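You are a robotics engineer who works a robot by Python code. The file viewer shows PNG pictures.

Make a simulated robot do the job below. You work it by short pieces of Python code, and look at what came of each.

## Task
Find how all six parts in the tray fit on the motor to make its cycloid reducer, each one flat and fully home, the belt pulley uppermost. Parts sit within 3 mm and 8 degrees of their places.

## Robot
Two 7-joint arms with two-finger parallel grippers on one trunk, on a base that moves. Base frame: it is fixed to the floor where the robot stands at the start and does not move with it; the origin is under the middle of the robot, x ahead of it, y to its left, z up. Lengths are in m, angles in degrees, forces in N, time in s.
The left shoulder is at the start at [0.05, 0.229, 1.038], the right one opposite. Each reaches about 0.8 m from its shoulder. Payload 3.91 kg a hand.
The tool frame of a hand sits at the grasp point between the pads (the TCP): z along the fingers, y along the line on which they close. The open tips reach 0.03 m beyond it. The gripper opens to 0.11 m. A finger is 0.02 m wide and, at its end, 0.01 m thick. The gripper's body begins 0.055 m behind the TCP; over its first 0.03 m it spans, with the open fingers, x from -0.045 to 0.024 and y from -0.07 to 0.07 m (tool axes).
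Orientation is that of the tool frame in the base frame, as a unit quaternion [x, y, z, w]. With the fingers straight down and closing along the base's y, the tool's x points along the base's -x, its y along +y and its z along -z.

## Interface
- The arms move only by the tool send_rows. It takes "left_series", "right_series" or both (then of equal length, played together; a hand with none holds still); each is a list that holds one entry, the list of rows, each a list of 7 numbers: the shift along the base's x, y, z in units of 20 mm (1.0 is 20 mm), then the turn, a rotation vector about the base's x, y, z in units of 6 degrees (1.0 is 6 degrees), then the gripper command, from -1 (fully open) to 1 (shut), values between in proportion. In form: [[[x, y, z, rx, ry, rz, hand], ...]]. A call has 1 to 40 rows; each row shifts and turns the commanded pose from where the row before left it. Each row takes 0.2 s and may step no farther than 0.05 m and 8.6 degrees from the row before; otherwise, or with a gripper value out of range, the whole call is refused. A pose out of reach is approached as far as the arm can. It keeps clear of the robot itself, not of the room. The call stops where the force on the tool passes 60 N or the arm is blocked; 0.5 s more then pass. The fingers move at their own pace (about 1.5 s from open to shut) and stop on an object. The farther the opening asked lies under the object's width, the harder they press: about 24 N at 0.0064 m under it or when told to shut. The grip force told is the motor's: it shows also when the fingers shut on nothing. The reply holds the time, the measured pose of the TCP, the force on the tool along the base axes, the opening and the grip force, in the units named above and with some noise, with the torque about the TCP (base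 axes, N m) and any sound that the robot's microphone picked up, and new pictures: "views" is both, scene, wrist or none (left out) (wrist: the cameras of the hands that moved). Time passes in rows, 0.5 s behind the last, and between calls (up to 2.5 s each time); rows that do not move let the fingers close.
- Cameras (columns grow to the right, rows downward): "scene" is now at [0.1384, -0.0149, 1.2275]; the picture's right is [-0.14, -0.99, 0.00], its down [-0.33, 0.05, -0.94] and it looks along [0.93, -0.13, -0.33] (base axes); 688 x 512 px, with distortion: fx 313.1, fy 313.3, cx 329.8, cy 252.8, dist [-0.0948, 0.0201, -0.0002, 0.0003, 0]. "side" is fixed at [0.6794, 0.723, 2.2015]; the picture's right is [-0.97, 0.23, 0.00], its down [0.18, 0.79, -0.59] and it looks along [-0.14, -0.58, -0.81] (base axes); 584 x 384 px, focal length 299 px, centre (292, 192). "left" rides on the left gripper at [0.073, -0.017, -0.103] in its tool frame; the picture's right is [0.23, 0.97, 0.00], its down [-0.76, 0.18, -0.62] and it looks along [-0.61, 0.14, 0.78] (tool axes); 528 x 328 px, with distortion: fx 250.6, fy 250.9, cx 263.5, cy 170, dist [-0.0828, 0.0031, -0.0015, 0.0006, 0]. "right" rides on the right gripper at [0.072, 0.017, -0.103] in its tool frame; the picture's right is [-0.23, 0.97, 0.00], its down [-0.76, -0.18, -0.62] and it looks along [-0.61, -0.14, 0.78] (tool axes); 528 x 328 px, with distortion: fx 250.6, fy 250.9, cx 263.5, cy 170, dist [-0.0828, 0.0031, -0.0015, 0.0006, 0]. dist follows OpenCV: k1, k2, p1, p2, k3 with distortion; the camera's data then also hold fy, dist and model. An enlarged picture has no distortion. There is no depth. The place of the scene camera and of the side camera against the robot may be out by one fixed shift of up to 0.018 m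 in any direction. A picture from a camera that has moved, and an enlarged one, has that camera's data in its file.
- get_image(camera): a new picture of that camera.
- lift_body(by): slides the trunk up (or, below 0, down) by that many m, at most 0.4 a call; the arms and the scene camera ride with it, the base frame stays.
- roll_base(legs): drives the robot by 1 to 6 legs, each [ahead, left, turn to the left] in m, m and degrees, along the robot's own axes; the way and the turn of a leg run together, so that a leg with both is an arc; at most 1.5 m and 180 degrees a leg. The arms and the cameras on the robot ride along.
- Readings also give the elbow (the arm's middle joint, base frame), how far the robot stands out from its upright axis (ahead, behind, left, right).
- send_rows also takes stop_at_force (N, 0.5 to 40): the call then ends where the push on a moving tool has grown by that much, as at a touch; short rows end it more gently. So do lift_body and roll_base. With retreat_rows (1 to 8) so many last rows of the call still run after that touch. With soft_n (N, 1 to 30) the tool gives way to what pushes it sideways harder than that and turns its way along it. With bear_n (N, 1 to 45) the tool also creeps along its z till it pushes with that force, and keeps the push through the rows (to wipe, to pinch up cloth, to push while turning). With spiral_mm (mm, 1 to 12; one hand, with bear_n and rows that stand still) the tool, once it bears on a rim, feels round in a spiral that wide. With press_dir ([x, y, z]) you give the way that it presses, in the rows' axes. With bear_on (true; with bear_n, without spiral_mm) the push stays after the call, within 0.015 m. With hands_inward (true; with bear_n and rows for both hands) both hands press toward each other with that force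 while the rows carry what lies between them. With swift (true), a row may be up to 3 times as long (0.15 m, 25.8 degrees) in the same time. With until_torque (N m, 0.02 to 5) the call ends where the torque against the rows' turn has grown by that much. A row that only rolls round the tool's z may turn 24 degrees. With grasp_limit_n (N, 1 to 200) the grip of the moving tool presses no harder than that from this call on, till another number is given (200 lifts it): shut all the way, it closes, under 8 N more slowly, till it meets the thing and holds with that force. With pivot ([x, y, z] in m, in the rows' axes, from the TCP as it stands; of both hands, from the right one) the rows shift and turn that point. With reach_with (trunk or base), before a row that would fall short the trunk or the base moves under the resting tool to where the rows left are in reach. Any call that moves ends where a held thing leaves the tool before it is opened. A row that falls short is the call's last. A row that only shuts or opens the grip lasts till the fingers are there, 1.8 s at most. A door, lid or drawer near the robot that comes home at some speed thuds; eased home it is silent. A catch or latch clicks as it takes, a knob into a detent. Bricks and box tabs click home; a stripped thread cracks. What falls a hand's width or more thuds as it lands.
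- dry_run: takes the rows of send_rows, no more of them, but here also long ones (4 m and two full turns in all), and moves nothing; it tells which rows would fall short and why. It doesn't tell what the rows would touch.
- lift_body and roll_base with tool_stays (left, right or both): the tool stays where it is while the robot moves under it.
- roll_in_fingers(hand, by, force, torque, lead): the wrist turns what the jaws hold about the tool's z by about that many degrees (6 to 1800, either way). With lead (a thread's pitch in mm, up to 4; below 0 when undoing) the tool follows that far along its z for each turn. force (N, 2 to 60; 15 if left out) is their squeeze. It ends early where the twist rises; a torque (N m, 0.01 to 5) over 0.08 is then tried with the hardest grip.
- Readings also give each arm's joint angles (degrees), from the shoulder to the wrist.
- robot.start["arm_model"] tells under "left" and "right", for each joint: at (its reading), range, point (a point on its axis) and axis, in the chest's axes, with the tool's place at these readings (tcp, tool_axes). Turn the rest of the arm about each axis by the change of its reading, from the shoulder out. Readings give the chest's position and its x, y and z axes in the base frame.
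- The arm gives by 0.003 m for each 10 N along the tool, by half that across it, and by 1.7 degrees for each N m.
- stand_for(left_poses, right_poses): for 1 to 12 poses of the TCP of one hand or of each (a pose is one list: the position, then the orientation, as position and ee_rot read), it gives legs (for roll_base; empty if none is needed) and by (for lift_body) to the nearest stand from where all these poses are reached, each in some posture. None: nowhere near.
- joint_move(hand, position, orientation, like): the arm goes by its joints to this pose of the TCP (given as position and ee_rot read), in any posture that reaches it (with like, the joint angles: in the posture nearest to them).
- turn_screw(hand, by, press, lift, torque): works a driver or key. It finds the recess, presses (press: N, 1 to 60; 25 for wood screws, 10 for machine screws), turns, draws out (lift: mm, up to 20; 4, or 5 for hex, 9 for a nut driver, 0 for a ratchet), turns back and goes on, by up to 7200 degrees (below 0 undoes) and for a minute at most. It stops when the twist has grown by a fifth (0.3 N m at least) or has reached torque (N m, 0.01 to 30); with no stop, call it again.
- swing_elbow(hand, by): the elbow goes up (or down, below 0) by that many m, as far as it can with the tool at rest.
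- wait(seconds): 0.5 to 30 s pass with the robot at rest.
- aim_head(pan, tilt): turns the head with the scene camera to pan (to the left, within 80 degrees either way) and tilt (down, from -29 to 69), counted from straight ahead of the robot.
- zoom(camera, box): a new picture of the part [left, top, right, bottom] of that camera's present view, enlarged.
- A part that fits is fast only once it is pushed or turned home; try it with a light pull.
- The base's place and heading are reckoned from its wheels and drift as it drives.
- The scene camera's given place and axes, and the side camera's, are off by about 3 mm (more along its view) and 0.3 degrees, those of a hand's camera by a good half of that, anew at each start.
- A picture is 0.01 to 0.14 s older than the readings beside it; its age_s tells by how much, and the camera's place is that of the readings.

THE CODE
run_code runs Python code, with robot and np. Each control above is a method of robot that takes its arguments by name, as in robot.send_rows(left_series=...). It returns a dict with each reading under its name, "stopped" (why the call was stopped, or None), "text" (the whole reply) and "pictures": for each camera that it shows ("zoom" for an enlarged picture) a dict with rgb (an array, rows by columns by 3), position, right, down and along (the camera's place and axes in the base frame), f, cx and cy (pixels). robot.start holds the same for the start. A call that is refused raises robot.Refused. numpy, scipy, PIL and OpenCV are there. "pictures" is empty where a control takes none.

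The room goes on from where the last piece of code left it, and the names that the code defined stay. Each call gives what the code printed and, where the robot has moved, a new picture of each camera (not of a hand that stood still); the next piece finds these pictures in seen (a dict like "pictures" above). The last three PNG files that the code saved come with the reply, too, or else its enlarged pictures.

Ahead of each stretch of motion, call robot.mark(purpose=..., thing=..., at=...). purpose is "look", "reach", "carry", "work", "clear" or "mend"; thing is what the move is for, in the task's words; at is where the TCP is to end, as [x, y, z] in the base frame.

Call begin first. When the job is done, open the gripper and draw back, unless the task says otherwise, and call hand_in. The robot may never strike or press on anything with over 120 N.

Request:
begin()

```text
The code runs in /workdir/runs/start0.
time: 0.0
left_position: [0.3972, 0.1257, 1.1408]
left_ee_rot: [-0.001, 1.0, 0.0, 0.001]
left_force: [-0.1, -0.2, 0.0]
left_torque: [0.02, 0.01, 0.02]
left_finger_gap: 0.1101
left_gripper_force: 0.1
left_joint angles: [123.1, 29.9, -80.1, 88.3, -59.4, 115.2, -111.9]
left_elbow: [0.28, 0.3662, 1.1927]
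right_position: [0.3164, -0.1541, 1.16]
right_ee_rot: [0.001, 1.0, 0.0, -0.001]
right_force: [-1.0, 0.1, -0.2]
right_torque: [0.02, 0.01, 0.01]
right_finger_gap: 0.1101
right_gripper_force: 0.0
right_joint angles: [131.6, 38.5, -80.0, 101.3, -47.2, 115.2, -104.2]
right_elbow: [0.237, -0.4082, 1.2109]
trunk travel left (down, up): [-0.258, 0.245]
robot x, y, heading: [-0.0016, 0.0007, -0.1]
stands out: [0.442, 0.295, 0.433, 0.471]
chest position: [-0.0007, -0.0001, 1.0384]
chest axes: [[1.0, 0.0, 0.0], [0.0, 1.0, 0.0], [0.0, 0.0, 1.0]]
head pan, tilt: [-7.8, 19.4]
at 0 s; pictures: scene, right, left, side
```

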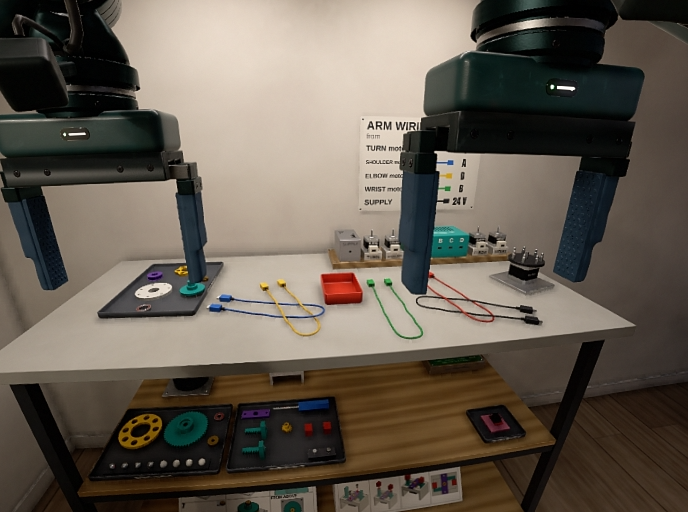

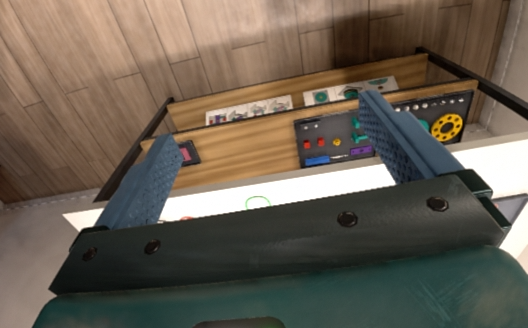

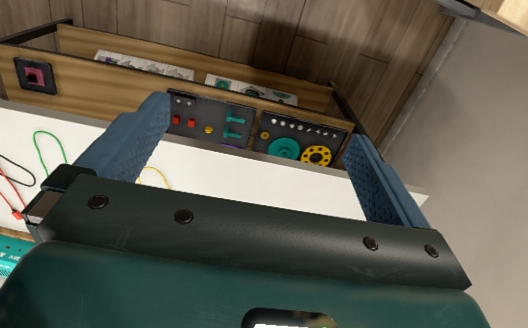

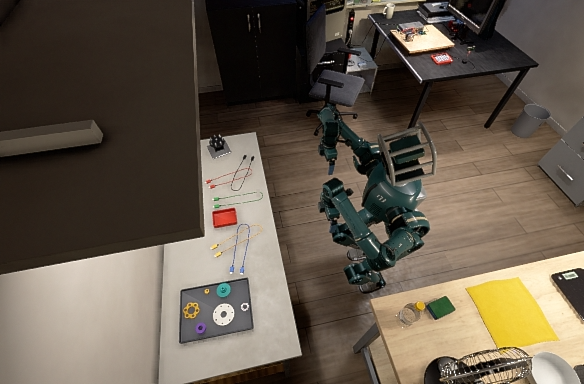

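```python
from PIL import Image
import cv2
def save(p,name):
    Image.fromarray(p['rgb']).save(name)
print(robot.start.keys())
z1=robot.zoom(camera='scene',box=[90,240,230,330])['pictures']['zoom']; save(z1,'z1.png')
z2=robot.zoom(camera='scene',box=[480,230,570,305])['pictures']['zoom']; save(z2,'z2.png')
z3=robot.zoom(camera='side',box=[170,270,265,350])['pictures']['zoom']; save(z3,'z3.png')
print({k:v for k,v in z1.items() if k!='rgb'}, z1['rgb'].shape)
print(robot.start['arm_model'])
```

```text
dict_keys(['stopped', 'text', 'time', 'left_position', 'left_ee_rot', 'left_force', 'left_torque', 'left_finger_gap', 'left_gripper_force', 'left_joint angles', 'left_elbow', 'right_position', 'right_ee_rot', 'right_force', 'right_torque', 'right_finger_gap', 'right_gripper_force', 'right_joint angles', 'right_elbow', 'trunk travel left (down, up)', 'robot x, y, heading', 'stands out', 'chest position', 'chest axes', 'head pan, tilt', 'pictures', 'arm_model'])
{'position': array([ 0.1384, -0.0149,  1.2275]), 'right': array([-0.1359, -0.9907,  0.    ]), 'down': array([-0.3293,  0.0452, -0.9431]), 'along': array([ 0.9344, -0.1282, -0.3324]), 'f': 1397.7, 'cx': 1138.0, 'cy': 101.7, 'age_s': 0.042} (510, 688, 3)
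{'left': {'at': [123.09, 29.94, -80.1, 88.35, -59.36, 115.16, -111.92], 'range': [[-66.0, 170.0], [-23.0, 147.0], [-147.0, 147.0], [2.0, 144.0], [-164.0, 164.0], [-115.0, 115.0], [-172.0, 172.0]], 'point': [[0.05, 0.1646, 0.0], [0.05, 0.229, 0.0], [0.1175, 0.2754, 0.044], [0.2814, 0.3666, 0.1549], [0.3283, 0.2966, 0.205], [0.3974, 0.1254, 0.2919], [0.3974, 0.1254, 0.2369]], 'axis': [[0.0, -1.0, 0.0], [-0.5459, 0.0, 0.8378], [-0.726, -0.4991, -0.4731], [0.6097, -0.149, -0.7785], [-0.3388, 0.8389, -0.4259], [0.9273, 0.3744, -0.0001], [-0.0002, 0.0008, 1.0]], 'slides': [False, False, False, False, False, False, False], 'tcp': [0.3975, 0.1253, 0.1019], 'tool_axes': [[-1.0, -0.0011, -0.0002], [-0.0011, 1.0, -0.0008], [0.0002, -0.0008, -1.0]]}, 'right': {'at': [131.58, 38.51, -79.97, 101.28, -47.25, 115.16, -104.19], 'range': [[-66.0, 170.0], [-23.0, 147.0], [-147.0, 147.0], [2.0, 144.0], [-164.0, 164.0], [-115.0, 115.0], [-172.0, 172.0]], 'point': [[0.05, -0.1646, 0.0], [0.05, -0.229, 0.0], [0.1044, -0.2869, 0.0483], [0.2383, -0.4066, 0.1717], [0.2724, -0.3316, 0.2248], [0.3177, -0.1526, 0.3116], [0.3177, -0.1526, 0.2566]], 'axis': [[0.0, -1.0, 0.0], [0.6637, 0.0, -0.748], [0.5853, -0.6226, 0.5193], [-0.7346, -0.1363, 0.6646], [0.2219, 0.8775, 0.4252], [-0.9695, 0.2451, 0.0], [0.0, 0.0, -1.0]], 'slides': [False, False, False, False, False, False, False], 'tcp': [0.3177, -0.1526, 0.1216], 'tool_axes': [[-1.0, 0.0001, 0.0], [0.0001, 1.0, 0.0], [0.0, 0.0, -1.0]]}}
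at 0 s; pictures: z1.png, z2.png, z3.png
```

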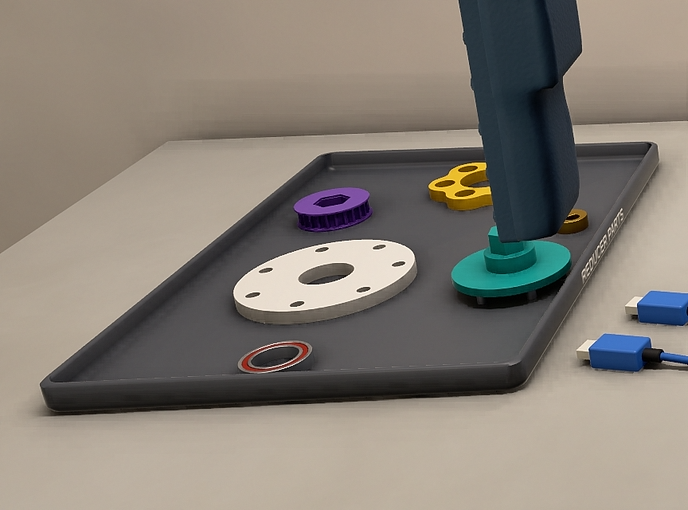

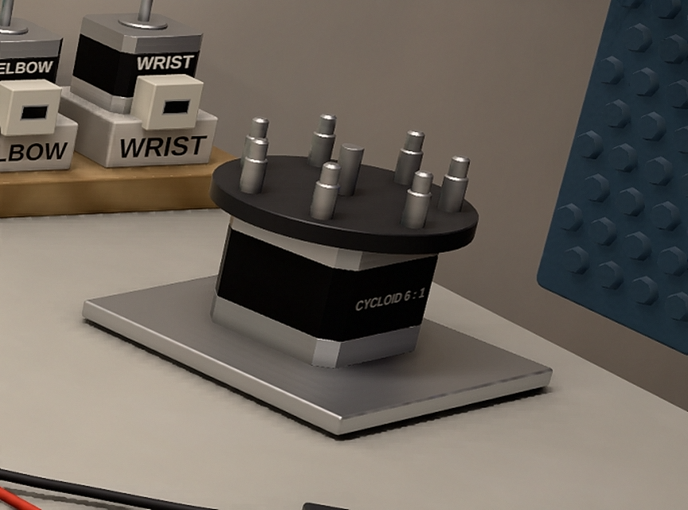

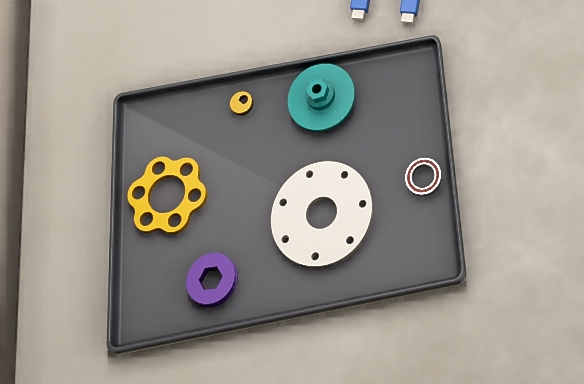

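```python
z1=robot.zoom(camera='side',box=[197,276,237,303])['pictures']['zoom']; save(z1,'z1.png')
z2=robot.zoom(camera='side',box=[198,129,240,162])['pictures']['zoom']; save(z2,'z2.png')
z3=robot.zoom(camera='scene',box=[170,460,480,512])['pictures']['zoom']; save(z3,'z3.png')
for c,p in robot.start['pictures'].items(): print(c,{k:v for k,v in p.items() if k!='rgb'})
```

```text
scene {'position': array([ 0.1384, -0.0149,  1.2275]), 'right': array([-0.1359, -0.9907,  0.    ]), 'down': array([-0.3293,  0.0452, -0.9431]), 'along': array([ 0.9344, -0.1282, -0.3324]), 'f': 313.1, 'cx': 329.8, 'cy': 252.8, 'fy': 313.3, 'dist': array([-0.0948,  0.0201, -0.0002,  0.0003,  0.    ]), 'model': 'radial', 'age_s': 0.042}
right {'position': array([ 0.247 , -0.1351,  1.2626]), 'right': array([ 0.2267,  0.9739, -0.    ]), 'down': array([ 0.7621, -0.1774,  0.6227]), 'along': array([ 0.6065, -0.1412, -0.7825]), 'f': 250.6, 'cx': 263.5, 'cy': 170.0, 'fy': 250.9, 'dist': array([-0.0828,  0.0031, -0.0015,  0.0006,  0.    ]), 'model': 'radial', 'age_s': 0.053}
left {'position': array([0.3246, 0.1083, 1.2423]), 'right': array([-0.2288,  0.9735, -0.0026]), 'down': array([0.7611, 0.1806, 0.623 ]), 'along': array([ 0.6069,  0.1406, -0.7823]), 'f': 250.6, 'cx': 263.5, 'cy': 170.0, 'fy': 250.9, 'dist': array([-0.0828,  0.0031, -0.0015,  0.0006,  0.    ]), 'model': 'radial', 'age_s': 0.045}
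side {'position': array([0.6794, 0.723 , 2.2015]), 'right': array([-0.9736,  0.2284,  0.    ]), 'down': array([ 0.1843,  0.7854, -0.5909]), 'along': array([-0.135 , -0.5753, -0.8068]), 'f': 299.4, 'cx': 292.0, 'cy': 192.0, 'age_s': 0.032}
at 0 s; pictures: z1.png, z2.png, z3.png
```

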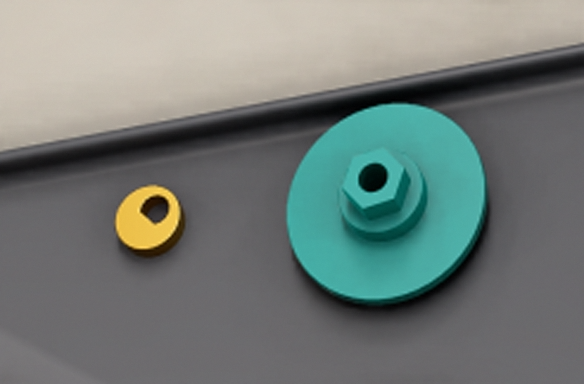

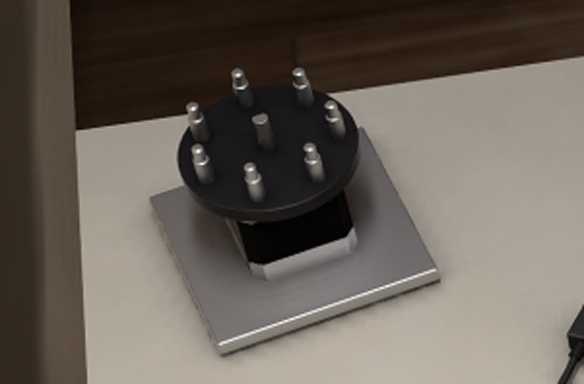

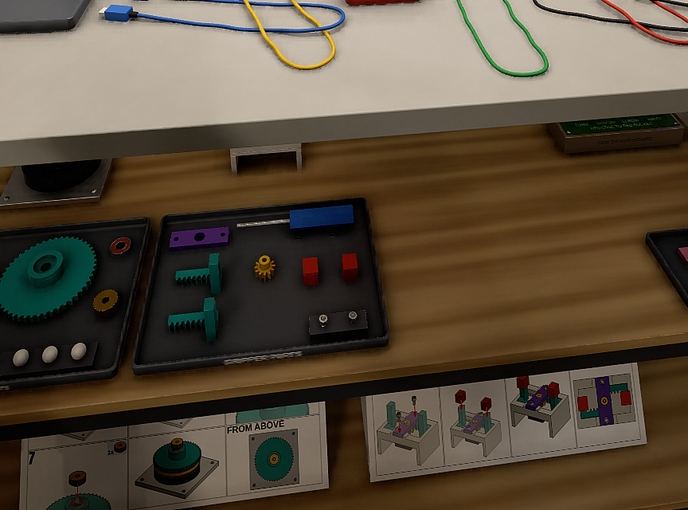

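```python
def ray(p,u,v):
    f=p['f']; fy=p.get('fy',f)
    if 'dist' in p and p['dist'] is not None:
        K=np.array([[f,0,p['cx']],[0,fy,p['cy']],[0,0,1.]])
        x,y=cv2.undistortPointsIter(np.array([[[u,v]]],float),K,np.array(p['dist'],float),None,None,(3,50,1e-9))[0,0]
    else:
        x=(u-p['cx'])/f; y=(v-p['cy'])/fy
    d=x*np.array(p['right'])+y*np.array(p['down'])+np.array(p['along'])
    return np.array(p['position'],float), d/np.linalg.norm(d)
def onz(p,u,v,z):
    o,d=ray(p,u,v); return o+d*(z-o[2])/d[2]
def proj(p,X):
    X=np.atleast_2d(np.array(X,float))-np.array(p['position'])
    x=X@np.array(p['right']);y=X@np.array(p['down']);z=X@np.array(p['along'])
    x=x/z;y=y/z
    f=p['f']; fy=p.get('fy',f)
    if 'dist' in p and p['dist'] is not None:
        k1,k2,p1,p2,k3=p['dist']; r2=x*x+y*y; s=1+k1*r2+k2*r2**2+k3*r2**3
        x,y=x*s+2*p1*x*y+p2*(r2+2*x*x), y*s+p1*(r2+2*y*y)+2*p2*x*y
    return np.stack([f*x+p['cx'],fy*y+p['cy']],-1)
def tri(rays):
    A=np.zeros((3,3));b=np.zeros(3)
    for o,d in rays:
        M=np.eye(3)-np.outer(d,d);A+=M;b+=M@o
    X=np.linalg.solve(A,b)
    return X,[np.linalg.norm(np.cross(X-o,d)) for o,d in rays]
np.set_printoptions(precision=4,suppress=True)
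sT=robot.zoom(camera='scene',box=[90,240,230,330])['pictures']['zoom']
sM=robot.zoom(camera='scene',box=[480,230,570,305])['pictures']['zoom']
dT=robot.zoom(camera='side',box=[170,270,265,350])['pictures']['zoom']
dM=robot.zoom(camera='side',box=[198,129,240,162])['pictures']['zoom']
for n,a,b in [('cover',(325,273),(321.5,212.5)),('pulley',(331,199),(210.5,277)),('bearing',(275,356),(422.5,175.5)),('traycorner',(42,382),(464,282))]:
    print(n,tri([ray(sT,*a),ray(dT,*b)]))
print('shaft',tri([ray(sM,351,147),ray(dM,261,118)]))
print('platecorner',tri([ray(sM,341,420),ray(dM,439,270)]))
print('platecorner',tri([ray(sM,84,302),ray(dM,219,343)]))
S=robot.start['pictures']
print('table corner', tri([ray(S['scene'],636,325),ray(S['side'],256,132)]))
for uv in [(256,132),(301,355),(160,250)]:
    print(onz(S['side'],*uv,0.82))
for uv in [(636,325),(0,373),(121,260)]:
    print(onz(S['scene'],*uv,0.82))
```

```text
cover (array([0.885 , 0.3352, 0.8827]), [np.float64(0.0020211484581500756), np.float64(0.002021148458150059)])
pulley (array([0.9813, 0.3677, 0.8875]), [np.float64(0.0019853971462747565), np.float64(0.001985397146274693)])
bearing (array([0.7947, 0.3239, 0.8812]), [np.float64(0.001940492944167367), np.float64(0.0019404929441673383)])
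traycorner (array([0.7737, 0.4187, 0.8853]), [np.float64(0.00428310853659944), np.float64(0.00428310853659938)])
shaft (array([ 0.8176, -0.6377,  0.9633]), [np.float64(0.00048229633391749116), np.float64(0.0004822963339176415)])
platecorner (array([ 0.7459, -0.5938,  0.8812]), [np.float64(0.0008379877602274297), np.float64(0.0008379877602274583)])
platecorner (array([ 0.8614, -0.5675,  0.8813]), [np.float64(0.00042686537767475704), np.float64(0.0004268653776749192)])
table corner (array([ 0.574 , -0.7399,  0.8761]), [np.float64(0.0004754334035342387), np.float64(0.0004754334035341188)])
[ 0.5693 -0.8025  0.82  ]
[0.6011 0.5506 0.82  ]
[ 1.1742 -0.0625  0.82  ]
[ 0.6433 -0.8546  0.82  ]
[0.6671 0.5679 0.82  ]
[1.3101 0.6305 0.82  ]
at 0 s; pictures: 009_zoom.png, 010_zoom.png, 011_zoom.png
```

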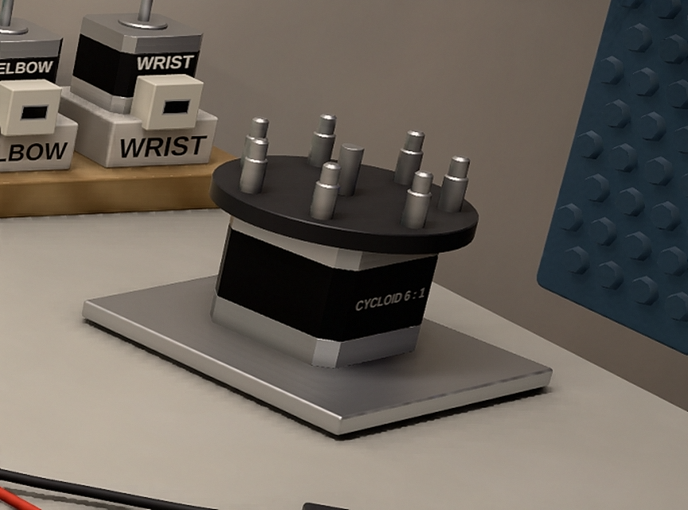

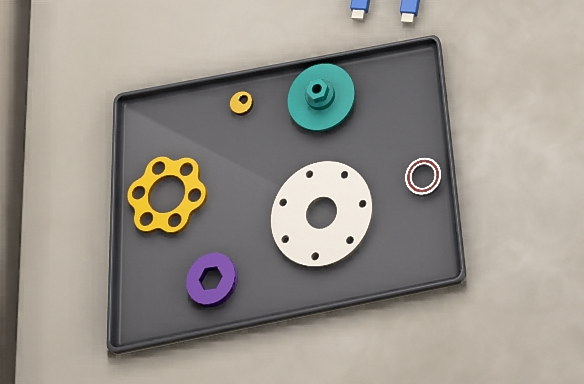

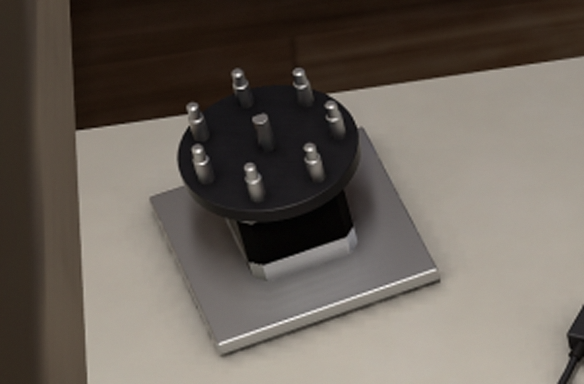

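```python
def ortho(p,c,z,half,res=0.0002):
    # image: up = +x, left = +y
    n=int(round(2*half/res))
    j,i=np.meshgrid(np.arange(n),np.arange(n))
    X=np.stack([c[0]+half-(i+.5)*res, c[1]+half-(j+.5)*res, np.full(i.shape,z)],-1).reshape(-1,3)
    uv=proj(p,X).reshape(n,n,2).astype(np.float32)
    return cv2.remap(p['rgb'],uv[...,0],uv[...,1],cv2.INTER_CUBIC)
def zoom_at(cam,X,rad,base=None):
    p=base or robot.get_image(camera=cam)['pictures'][cam]
    uv=proj(p,X)[0]; H,W=p['rgb'].shape[:2]
    d=np.dot(np.array(X)-p['position'],p['along'])
    h=rad*p['f']/d; w=h*W/H
    box=[max(0,uv[0]-w),max(0,uv[1]-h),min(W,uv[0]+w),min(H,uv[1]+h)]
    return robot.zoom(camera=cam,box=[float(b) for b in box])['pictures']['zoom']
parts0={}
for n,uv,z in [('cam',(241,101),.887),('bearing',(422.5,175.5),.883),('disc',(167,193),.884),('out',(321,96),.889),('cover',(321.5,212.5),.883),('pulley',(210.5,277),.888)]:
    parts0[n]=onz(dT,*uv,z); print(n,parts0[n])
tiles=[];sideZ={}
for n,X in parts0.items():
    z=zoom_at('side',X,0.07,S['side']); sideZ[n]=z
    tiles.append(ortho(z,X,X[2],0.05,0.0002))
im=np.vstack([np.hstack(tiles[:3]),np.hstack(tiles[3:])])
Image.fromarray(im).save('o.png')
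for uv in [(256,132),(301,355),(160,250)]:
    print(onz(S['side'],*uv,0.875))
for uv in [(636,325),(0,373),(121,260)]:
    print(onz(S['scene'],*uv,0.875))
```

```text
cam [0.9453 0.224  0.887 ]
bearing [0.7935 0.3261 0.883 ]
disc [1.0147 0.2899 0.884 ]
out [0.8735 0.2368 0.889 ]
cover [0.8838 0.3371 0.883 ]
pulley [0.98   0.3696 0.888 ]
[ 0.5737 -0.7418  0.875 ]
[0.6043 0.5574 0.875 ]
[ 1.1545 -0.0313  0.875 ]
[ 0.5752 -0.7413  0.875 ]
[0.5957 0.4892 0.875 ]
[1.152  0.5434 0.875 ]
at 0 s; pictures: o.png
```

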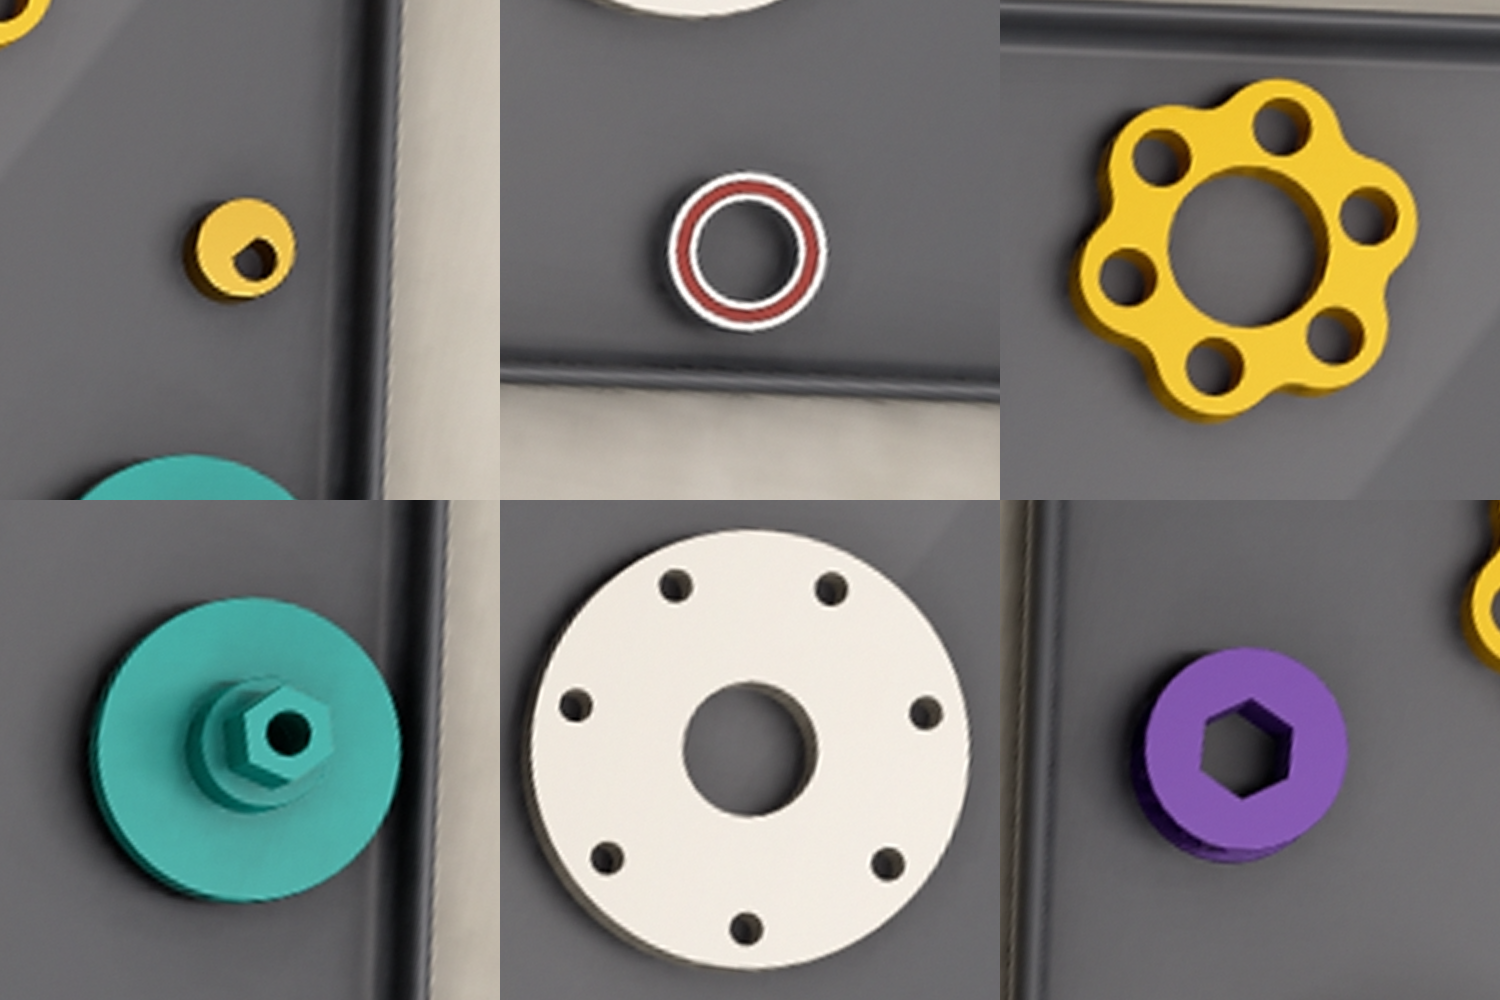

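```python
z=robot.zoom(camera='side',box=[260,90,500,320])['pictures']['zoom']; save(z,'z1.png')
Q=[0,1,0,0]
for n,X in parts0.items():
    pose=[float(X[0]),float(X[1]),0.91]+Q
    for h in ['left','right']:
        r=robot.stand_for(**{h+'_poses':[pose]}); print(n,h,r['text'] if r else None)
for h in ['left','right']:
    r=robot.stand_for(**{h+'_poses':[[0.818,-0.638,0.98]+Q]}); print('motor',h,r['text'] if r else None)
tiles=[ortho(dM,[0.8176,-0.6377],0.9633,0.06,0.0002),ortho(sM,[0.8176,-0.6377],0.9633,0.06,0.0002)]
Image.fromarray(np.hstack(tiles)).save('o.png')
z=zoom_at('scene',[0.8176,-0.6377,0.95],0.04,S['scene']); save(z,'z2.png'); sM2=z
```

```text
cam left legs: [[0.3, 0.075, 0.0], [0.0, 0.0, -30.0]]
by: 0.0
cam right legs: [[0.3, 0.075, 0.0], [0.0, 0.0, 60.0]]
by: 0.0
bearing left legs: [[0.3, 0.0, 0.0]]
by: 0.0
bearing right legs: [[0.3, 0.15, 0.0], [0.0, 0.0, 30.0]]
by: 0.0
disc left legs: [[0.3, 0.15, 0.0], [0.0, 0.0, -60.0]]
by: 0.0
disc right legs: [[0.3, 0.15, 0.0], [0.0, 0.0, 90.0]]
by: 0.0
out left legs: [[0.3, 0.0, 0.0], [0.0, 0.0, -15.0]]
by: 0.0
out right legs: [[0.3, 0.15, 0.0], [0.0, 0.0, 30.0]]
by: 0.0
cover left legs: [[0.3, 0.075, 0.0], [0.0, 0.0, -15.0]]
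by: 0.0
cover right legs: [[0.3, 0.15, 0.0], [0.0, 0.0, 60.0]]
by: 0.0
pulley left legs: [[0.3, 0.15, 0.0], [0.0, 0.0, -60.0]]
by: 0.0
pulley right legs: [[0.3, 0.15, 0.0], [0.0, 0.0, 90.0]]
by: 0.0
motor left legs: [[0.3, -0.525, 0.0], [0.0, 0.0, -30.0]]
by: 0.0
motor right legs: [[0.3, -0.3, 0.0]]
by: 0.1
at 0 s; pictures: scene, side, z1.png, o.png, z2.png
```

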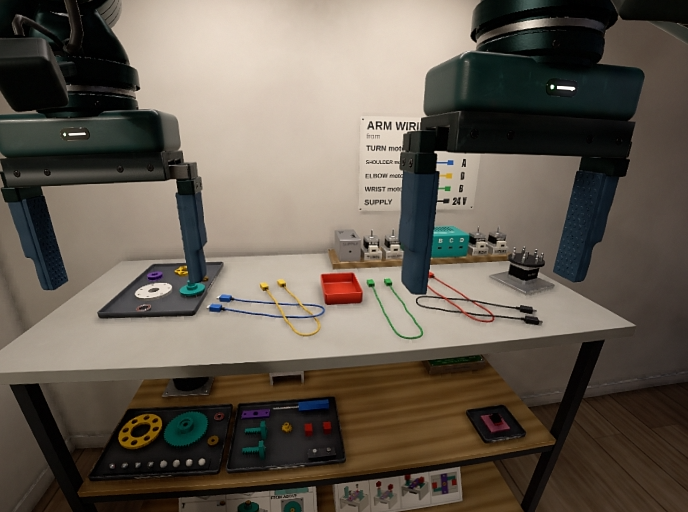

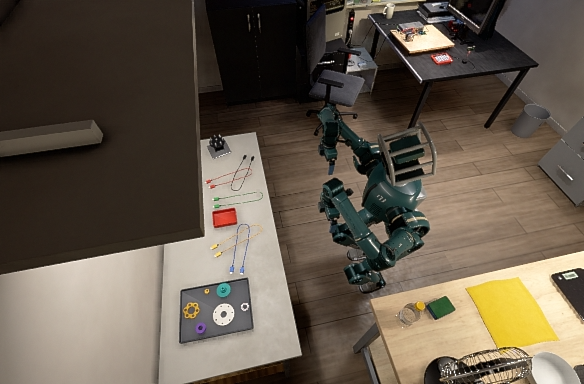

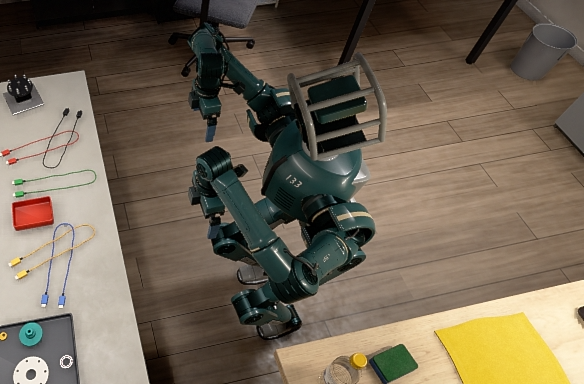

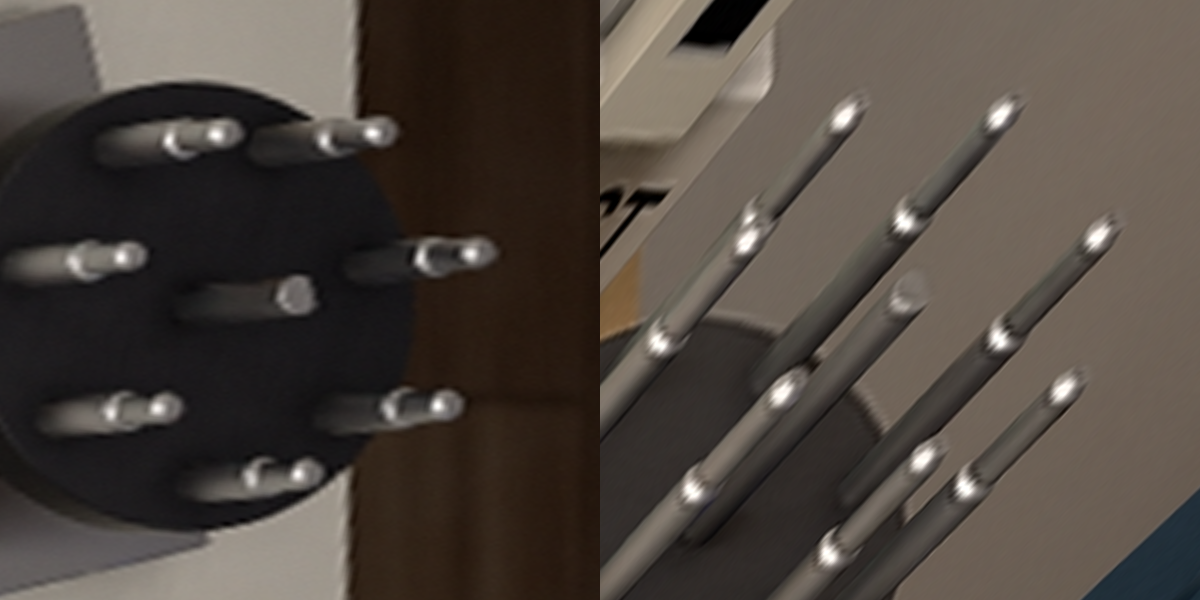

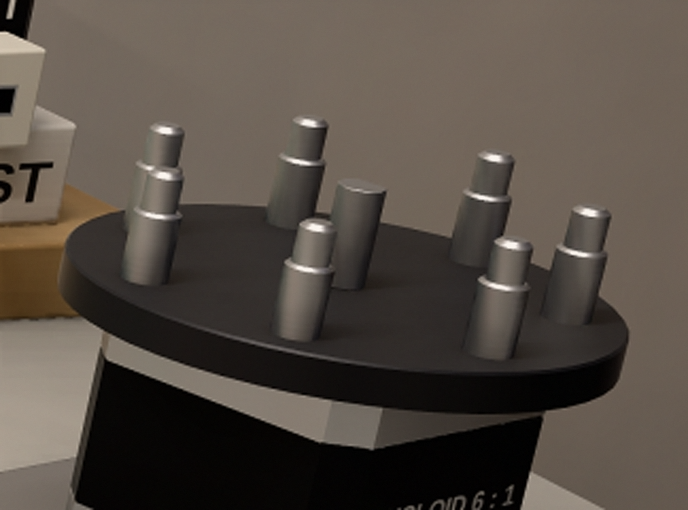

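```python
z=robot.zoom(camera='side',box=[315,225,415,300])['pictures']['zoom']; save(z,'z1.png')
z=robot.zoom(camera='side',box=[150,250,450,384])['pictures']['zoom']; save(z,'z2.png')
from scipy.spatial.transform import Rotation as Rot
from scipy.optimize import least_squares
AM=robot.start['arm_model']
def fk(h,q):
    m=AM[h]; R=np.eye(3); t=np.zeros(3); pts=[]
    for i in range(7):
        a=np.array(m['axis'][i]);a=a/np.linalg.norm(a); p=np.array(m['point'][i])
        pts.append(R@p+t)
        Ri=Rot.from_rotvec(a*np.radians(q[i]-m['at'][i])).as_matrix()
        t=R@(p-Ri@p)+t; R=R@Ri
    return R@np.array(m['tcp'])+t, R@np.array(m['tool_axes']).T, pts
def ik(h,p,R,q0):
    rg=np.array(AM[h]['range'],float)
    q0=np.clip(q0,rg[:,0]+.5,rg[:,1]-.5)
    def f(q):
        pp,RR,_=fk(h,q)
        return np.r_[(pp-p)*10,Rot.from_matrix(RR@R.T).as_rotvec(),(q-q0)*2e-5]
    s=least_squares(f,q0,bounds=(rg[:,0],rg[:,1]))
    return s.x,np.linalg.norm(s.fun[:3])/10,np.degrees(np.linalg.norm(s.fun[3:6]))
R0=np.diag([-1.,1,-1])
def Rtool(yaw,lean=0):
    # lean>0: fingers point forward (away from the camera's side)
    return Rot.from_euler('z',yaw,degrees=True).as_matrix()@Rot.from_euler('y',-lean,degrees=True).as_matrix()@R0
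for x in [0.45,0.55,0.6,0.63,0.65,0.67]:
    for zz in [-0.13,-0.2,-0.3]:
        q,e,a=ik('left',np.array([x,0.2,zz]),Rtool(0),np.array(AM['left']['at'])); print(x,zz,np.round(q),round(e,4),round(a,1),np.round(fk('left',q)[2][3],2))
# shelf, legs
for uv in [(80,497),(555,446)]:
    o,d=ray(S['scene'],*uv); print([o+d*(x-o[0])/d[0] for x in (0.6,0.65)])
print(onz(S['side'],371,299,0.75),onz(S['side'],371,299,0.9),onz(S['side'],584,250,0.75),onz(S['side'],355,349,0.0))
print(onz(S['side'],362,288,0.0),onz(S['side'],385,285,0.0))
```

```text
0.45 -0.13 [ 101.   47.  -94.  104.  -81.   93. -123.] 0.0 0.0 [0.27 0.44 0.04]
0.45 -0.2 [  95.   47.  -98.  106.  -88.   85. -122.] 0.0 0.0 [0.27 0.44 0.02]
0.45 -0.3 [  85.   45. -104.  102.  -97.   74. -122.] 0.0 0.0 [ 0.28  0.43 -0.02]
0.55 -0.13 [ 100.   34.  -95.   76.  -82.   92. -138.] 0.0 0.0 [0.31 0.39 0.05]
0.55 -0.2 [  94.   34.  -98.   77.  -85.   85. -137.] 0.0 0.0 [0.32 0.39 0.02]
0.55 -0.3 [  85.   32. -102.   73.  -90.   74. -138.] 0.0 0.0 [ 0.32  0.38 -0.03]
0.6 -0.13 [  99.   25.  -97.   58.  -82.   92. -148.] 0.0 0.0 [0.34 0.34 0.04]
0.6 -0.2 [  93.   26.  -99.   59.  -84.   85. -147.] 0.0 0.0 [0.34 0.35 0.01]
0.6 -0.3 [  84.   23. -102.   54.  -86.   75. -149.] 0.0 0.0 [ 0.34  0.33 -0.04]
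0.63 -0.13 [  99.   18.  -97.   42.  -81.   93. -156.] 0.0 0.0 [0.35 0.3  0.04]
0.63 -0.2 [  92.   18.  -99.   44.  -83.   86. -155.] 0.0 0.0 [0.35 0.31 0.01]
0.63 -0.3 [  83.   15. -101.   37.  -84.   77. -158.] 0.0 0.0 [ 0.35  0.29 -0.04]
0.65 -0.13 [  98.   10.  -98.   26.  -80.   94. -164.] 0.0 0.0 [0.36 0.26 0.04]
0.65 -0.2 [  91.   11.  -99.   29.  -81.   87. -163.] 0.0 0.0 [0.36 0.27 0.  ]
0.65 -0.3 [  81.    3. -101.   13.  -81.   79. -171.] 0.0 0.0 [ 0.36  0.23 -0.05]
0.67 -0.13 [  96.    2.  -90.   10.  -90.   93. -172.] 0.0027 2.9 [0.36 0.22 0.03]
0.67 -0.2 [  89.    2.  -90.   10.  -90.   87. -172.] 0.0021 2.3 [ 0.36  0.22 -0.01]
0.67 -0.3 [  80.    2.  -92.    9.  -90.   75. -172.] 0.0043 4.6 [ 0.36  0.22 -0.06]
[array([0.6   , 0.458 , 0.5388]), array([0.65  , 0.5092, 0.4642])]
[array([ 0.6   , -0.6751,  0.4968]), array([ 0.65  , -0.7466,  0.4176])]
[0.2145 0.3889 0.75  ] [0.2626 0.4234 0.9   ] [-0.9731  0.4073  0.75  ] [0.1999 0.4955 0.    ]
[0.0087 0.1262 0.    ] [-0.1657  0.1442  0.    ]
at 0 s; pictures: z1.png, z2.png
```

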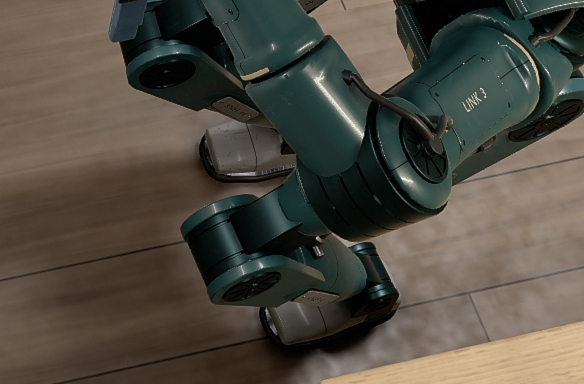

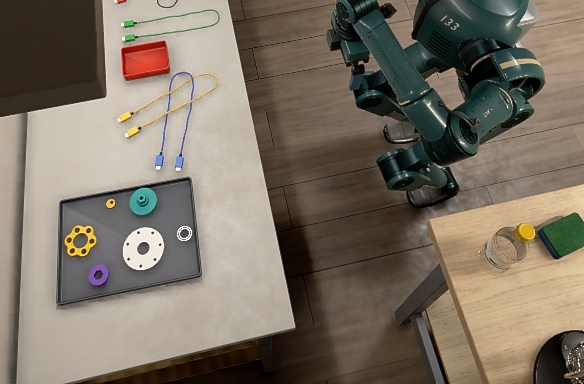

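```python
for zt in [0.92,1.0,1.2]:
  for x in [0.85,0.9,0.95,1.0,1.05]:
    r=robot.stand_for(left_poses=[[x,0.2,zt]+Q],right_poses=[[x,-0.2,zt]+Q]); print(zt,x,r['text'].replace('\n',' ') if r else None)
z=robot.zoom(camera='side',box=[315,225,415,300])['pictures']['zoom']
for n,uv in [('kneeaxis_outer',(252,287)),('kneefront',(207,290)),('kneefront in',(183,225))]:
    o,d=ray(z,*uv); print(n,[o+d*(y-o[1])/d[1] for y in (0.1,0.15,0.2,0.25)])
for n,uv in [('toeL',(260,320)),('heelL',(398,298)),('toeR',(199,155))]:
    print(n,onz(z,*uv,0.015))
for n,uv in [('kneeR',(167,72)),('ankleL',(378,300)),('hipL',(548,120))]:
    o,d=ray(z,*uv); print(n,[o+d*(y-o[1])/d[1] for y in (-0.1,-0.05,0,0.15,0.2)])
```

```text
0.92 0.85 legs: [[0.3, 0.0, 0.0]] by: 0.1
0.92 0.9 legs: [[0.3, 0.0, 0.0]] by: 0.1
0.92 0.95 legs: None by: None
0.92 1.0 legs: None by: None
0.92 1.05 legs: None by: None
1.0 0.85 legs: [[0.3, 0.0, 0.0]] by: 0.1
1.0 0.9 legs: [[0.3, 0.0, 0.0]] by: 0.1
1.0 0.95 legs: None by: None
1.0 1.0 legs: None by: None
1.0 1.05 legs: None by: None
1.2 0.85 legs: [[0.3, 0.0, 0.0]] by: 0.2
1.2 0.9 legs: [[0.3, 0.0, 0.0]] by: 0.2
1.2 0.95 legs: None by: None
1.2 1.0 legs: None by: None
1.2 1.05 legs: None by: None
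kneeaxis_outer [array([0.056 , 0.1   , 0.1051]), array([0.1061, 0.15  , 0.2733]), array([0.1561, 0.2   , 0.4416]), array([0.2061, 0.25  , 0.6098])]
kneefront [array([0.1275, 0.1   , 0.1391]), array([0.1718, 0.15  , 0.3046]), array([0.2161, 0.2   , 0.4701]), array([0.2604, 0.25  , 0.6357])]
kneefront in [array([0.2023, 0.1   , 0.4135]), array([0.2406, 0.15  , 0.557 ]), array([0.2789, 0.2   , 0.7005]), array([0.3172, 0.25  , 0.844 ])]
toeL [0.0351 0.1213 0.015 ]
heelL [-0.1704  0.1367  0.015 ]
toeR [ 0.0355 -0.1395  0.015 ]
kneeR [array([ 0.1555, -0.1   ,  0.4164]), array([ 0.1874, -0.05  ,  0.5248]), array([0.2192, 0.    , 0.6333]), array([0.3147, 0.15  , 0.9586]), array([0.3465, 0.2   , 1.0671])]
ankleL [array([-0.4649, -0.1   , -0.8476]), array([-0.3953, -0.05  , -0.6624]), array([-0.3258,  0.    , -0.4771]), array([-0.1173,  0.15  ,  0.0786]), array([-0.0478,  0.2   ,  0.2638])]
hipL [array([-0.5552, -0.1   , -0.0648]), array([-0.4802, -0.05  ,  0.0729]), array([-0.4052,  0.    ,  0.2106]), array([-0.1802,  0.15  ,  0.6236]), array([-0.1052,  0.2   ,  0.7613])]
at 0 s; pictures: scene, side, 052_zoom.png
```

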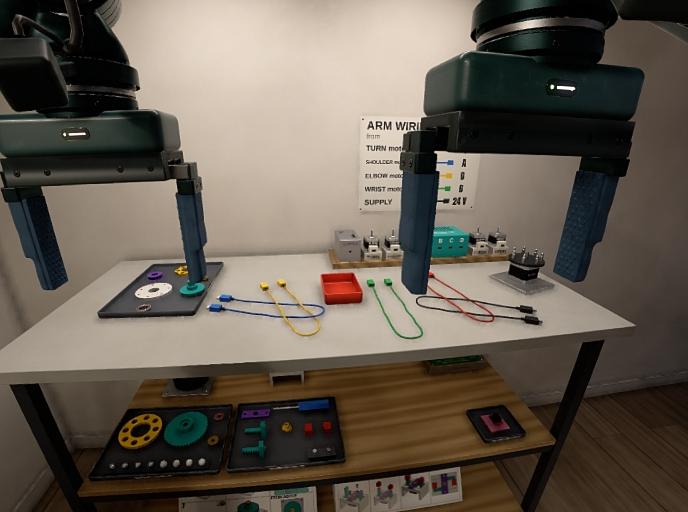

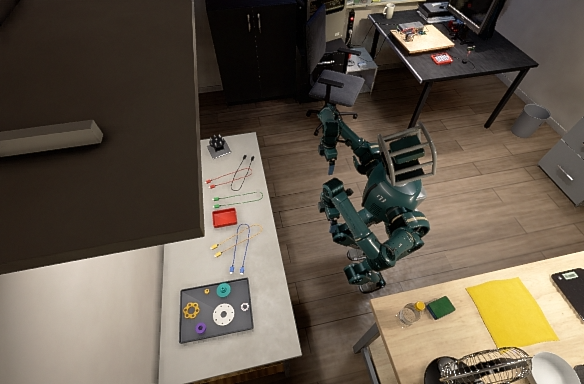

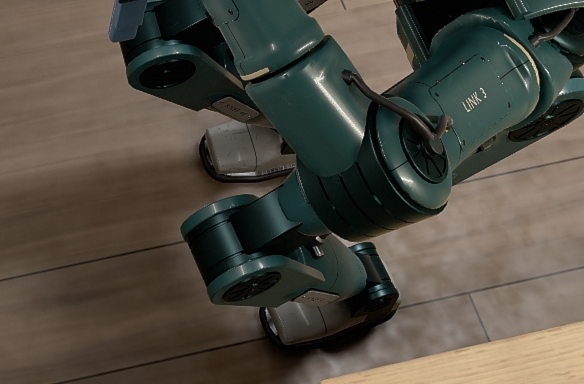

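```python
robot.mark(purpose='reach',thing='parts in the tray',at=[0.397,0.126,1.29])
r=robot.lift_body(by=0.15); print(r['text'])
for x in [0.9,0.95,1.0,1.05]:
    s=robot.stand_for(left_poses=[[x,0.2,0.92]+Q],right_poses=[[x,-0.2,0.92]+Q]); print(x,s['text'].replace('\n',' '))
for n in ['disc','pulley','cam']:
    X=parts0[n]; s=robot.stand_for(left_poses=[[float(X[0]),float(X[1]),0.91]+Q]); print(n,s['text'].replace('\n',' '))
z=robot.zoom(camera='side',box=[315,225,415,300])['pictures']['zoom']; save(z,'z1.png'); zk=z
z=zoom_at('side',[0.8176,-0.6377,0.9633],0.1,S['side']); Image.fromarray(ortho(z,[0.8176,-0.6377],0.9633,0.012,0.00004)).save('o.png')
```

```text
time: 2.4
left_position: [0.3969, 0.1261, 1.2907]
left_ee_rot: [-0.001, 1.0, -0.001, 0.001]
left_force: [-0.5, -0.9, 0.2]
left_torque: [-0.01, -0.04, -0.01]
left_finger_gap: 0.1101
left_gripper_force: 0.0
left_joint angles: [123.0, 30.0, -80.2, 88.4, -59.4, 115.1, -112.0]
left_elbow: [0.281, 0.3676, 1.3441]
right_position: [0.318, -0.1539, 1.3092]
right_ee_rot: [0.001, 1.0, 0.0, -0.001]
right_force: [0.0, 0.1, -0.3]
right_torque: [-0.03, 0.02, -0.03]
right_finger_gap: 0.1101
right_gripper_force: 0.1
right_joint angles: [131.4, 38.6, -79.9, 101.3, -47.3, 115.2, -104.1]
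right_elbow: [0.2392, -0.4077, 1.3603]
trunk travel left (down, up): [-0.408, 0.095]
robot x, y, heading: [-0.0016, 0.0007, -0.1]
stands out: [0.443, 0.295, 0.433, 0.472]
chest position: [0.0009, 0.0004, 1.1895]
chest axes: [[1.0, 0.0, -0.0002], [0.0, 1.0, 0.0], [0.0002, 0.0, 1.0]]
head pan, tilt: [-7.8, 19.4]
0.9 legs: [[0.3, 0.0, 0.0]] by: -0.1
0.95 legs: None by: None
1.0 legs: None by: None
1.05 legs: None by: None
disc legs: [[0.3, 0.15, 0.0], [0.0, 0.0, -60.0]] by: -0.1
pulley legs: [[0.3, 0.15, 0.0], [0.0, 0.0, -60.0]] by: 0.0
cam legs: [[0.3, 0.075, 0.0], [0.0, 0.0, -30.0]] by: -0.1
at 2 s; pictures: scene, right, left, side, z1.png, o.png
```

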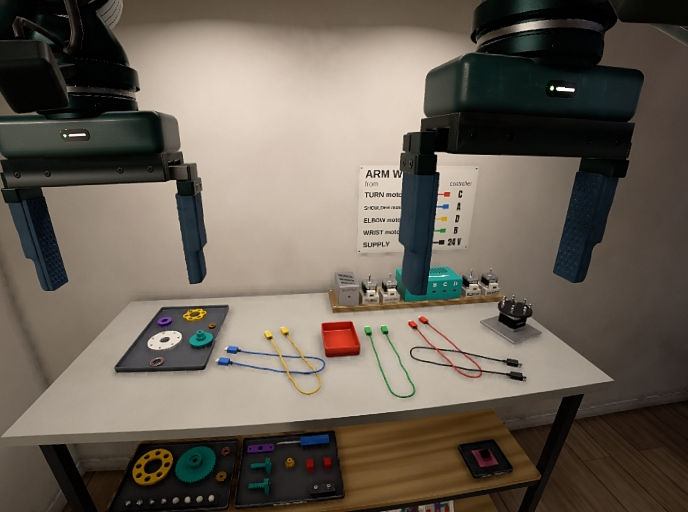

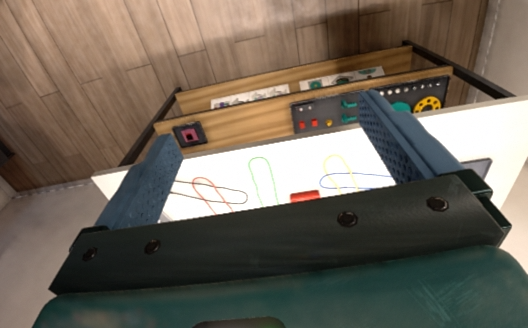

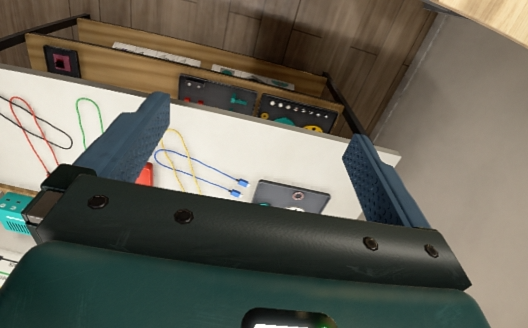

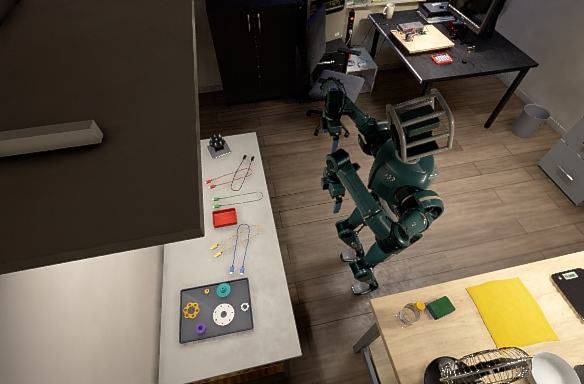

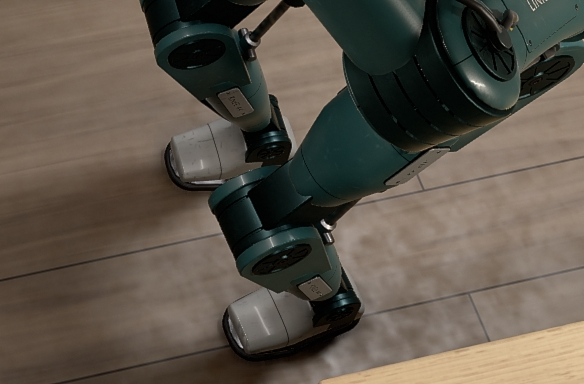

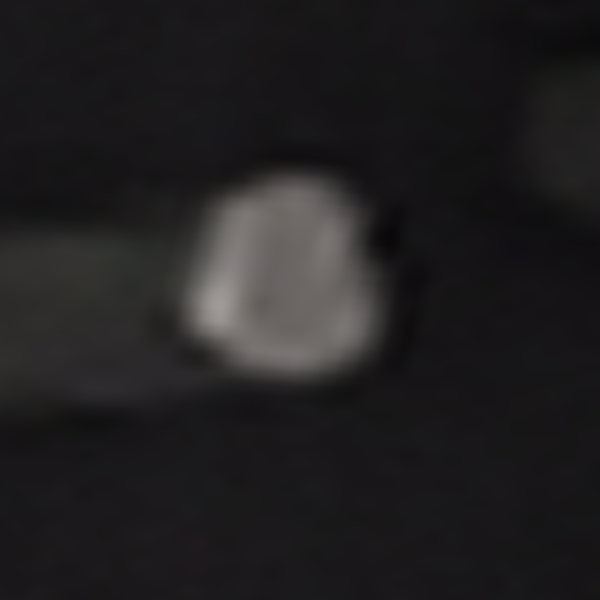

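```python
S1=dict(seen)
z=zoom_at('scene',[0.8176,-0.6377,0.9633],0.1,S1['scene']); 
a=ortho(z,[0.8176,-0.6377],0.9633,0.012,0.00005)
z=zoom_at('scene',[0.8176,-0.6377,0.955],0.03,S1['scene']); sM3=z
Image.fromarray(np.hstack([a,z['rgb'][:480]])).save('o.png')
z=zoom_at('scene',parts0['out'],0.045,S1['scene']); save(z,'z1.png'); sO1=z
z=zoom_at('left',parts0['bearing'],0.08,S1['left']); save(z,'z2.png'); lB=z; print(proj(z,parts0['bearing']))
print('shelf corner R',tri([ray(S1['scene'],541,473),ray(S1['right'],158,122),ray(S['scene'],555,441)]))
print('table corner R',tri([ray(S1['scene'],613,379),ray(S1['right'],92,178)]))
print('table corner L',tri([ray(S1['scene'],1,437),ray(S1['left'],402,154),ray(S['side'],301,355)]))
for uv in [(76,20),(335,84)]: print('low shelf',onz(S1['left'],*uv,0.2))
print('mid shelf',onz(S1['left'],339,108,0.5),onz(S1['left'],28,33,0.5))
o,d=ray(zk,237,268); print('knee',o+d*(0.2-o[1])/d[1])
print('other table',tri([ray(S1['left'],421,2),ray(S['side'],371,299)]))
```

```text
[[261.4275 161.9769]]
shelf corner R (array([ 0.5864, -0.6414,  0.5535]), [np.float64(0.012170773851598437), np.float64(0.008115074317826855), np.float64(0.00866255332221606)])
table corner R (array([ 0.5607, -0.7068,  0.8991]), [np.float64(0.0035149912100739082), np.float64(0.0035149912100736723)])
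table corner L (array([0.6042, 0.5541, 0.8639]), [np.float64(0.005130690840214569), np.float64(0.005446399156187054), np.float64(0.002071773608411633)])
low shelf [ 0.6219 -0.6667  0.2   ]
low shelf [0.6538 0.541  0.2   ]
mid shelf [0.6549 0.484  0.5   ] [ 0.6154 -0.6623  0.5   ]
knee [0.1892 0.2    0.5235]
other table (array([0.2655, 0.4094, 0.8563]), [np.float64(0.01685029039462362), np.float64(0.016850290394623685)])
at 2 s; pictures: o.png, z1.png, z2.png
```

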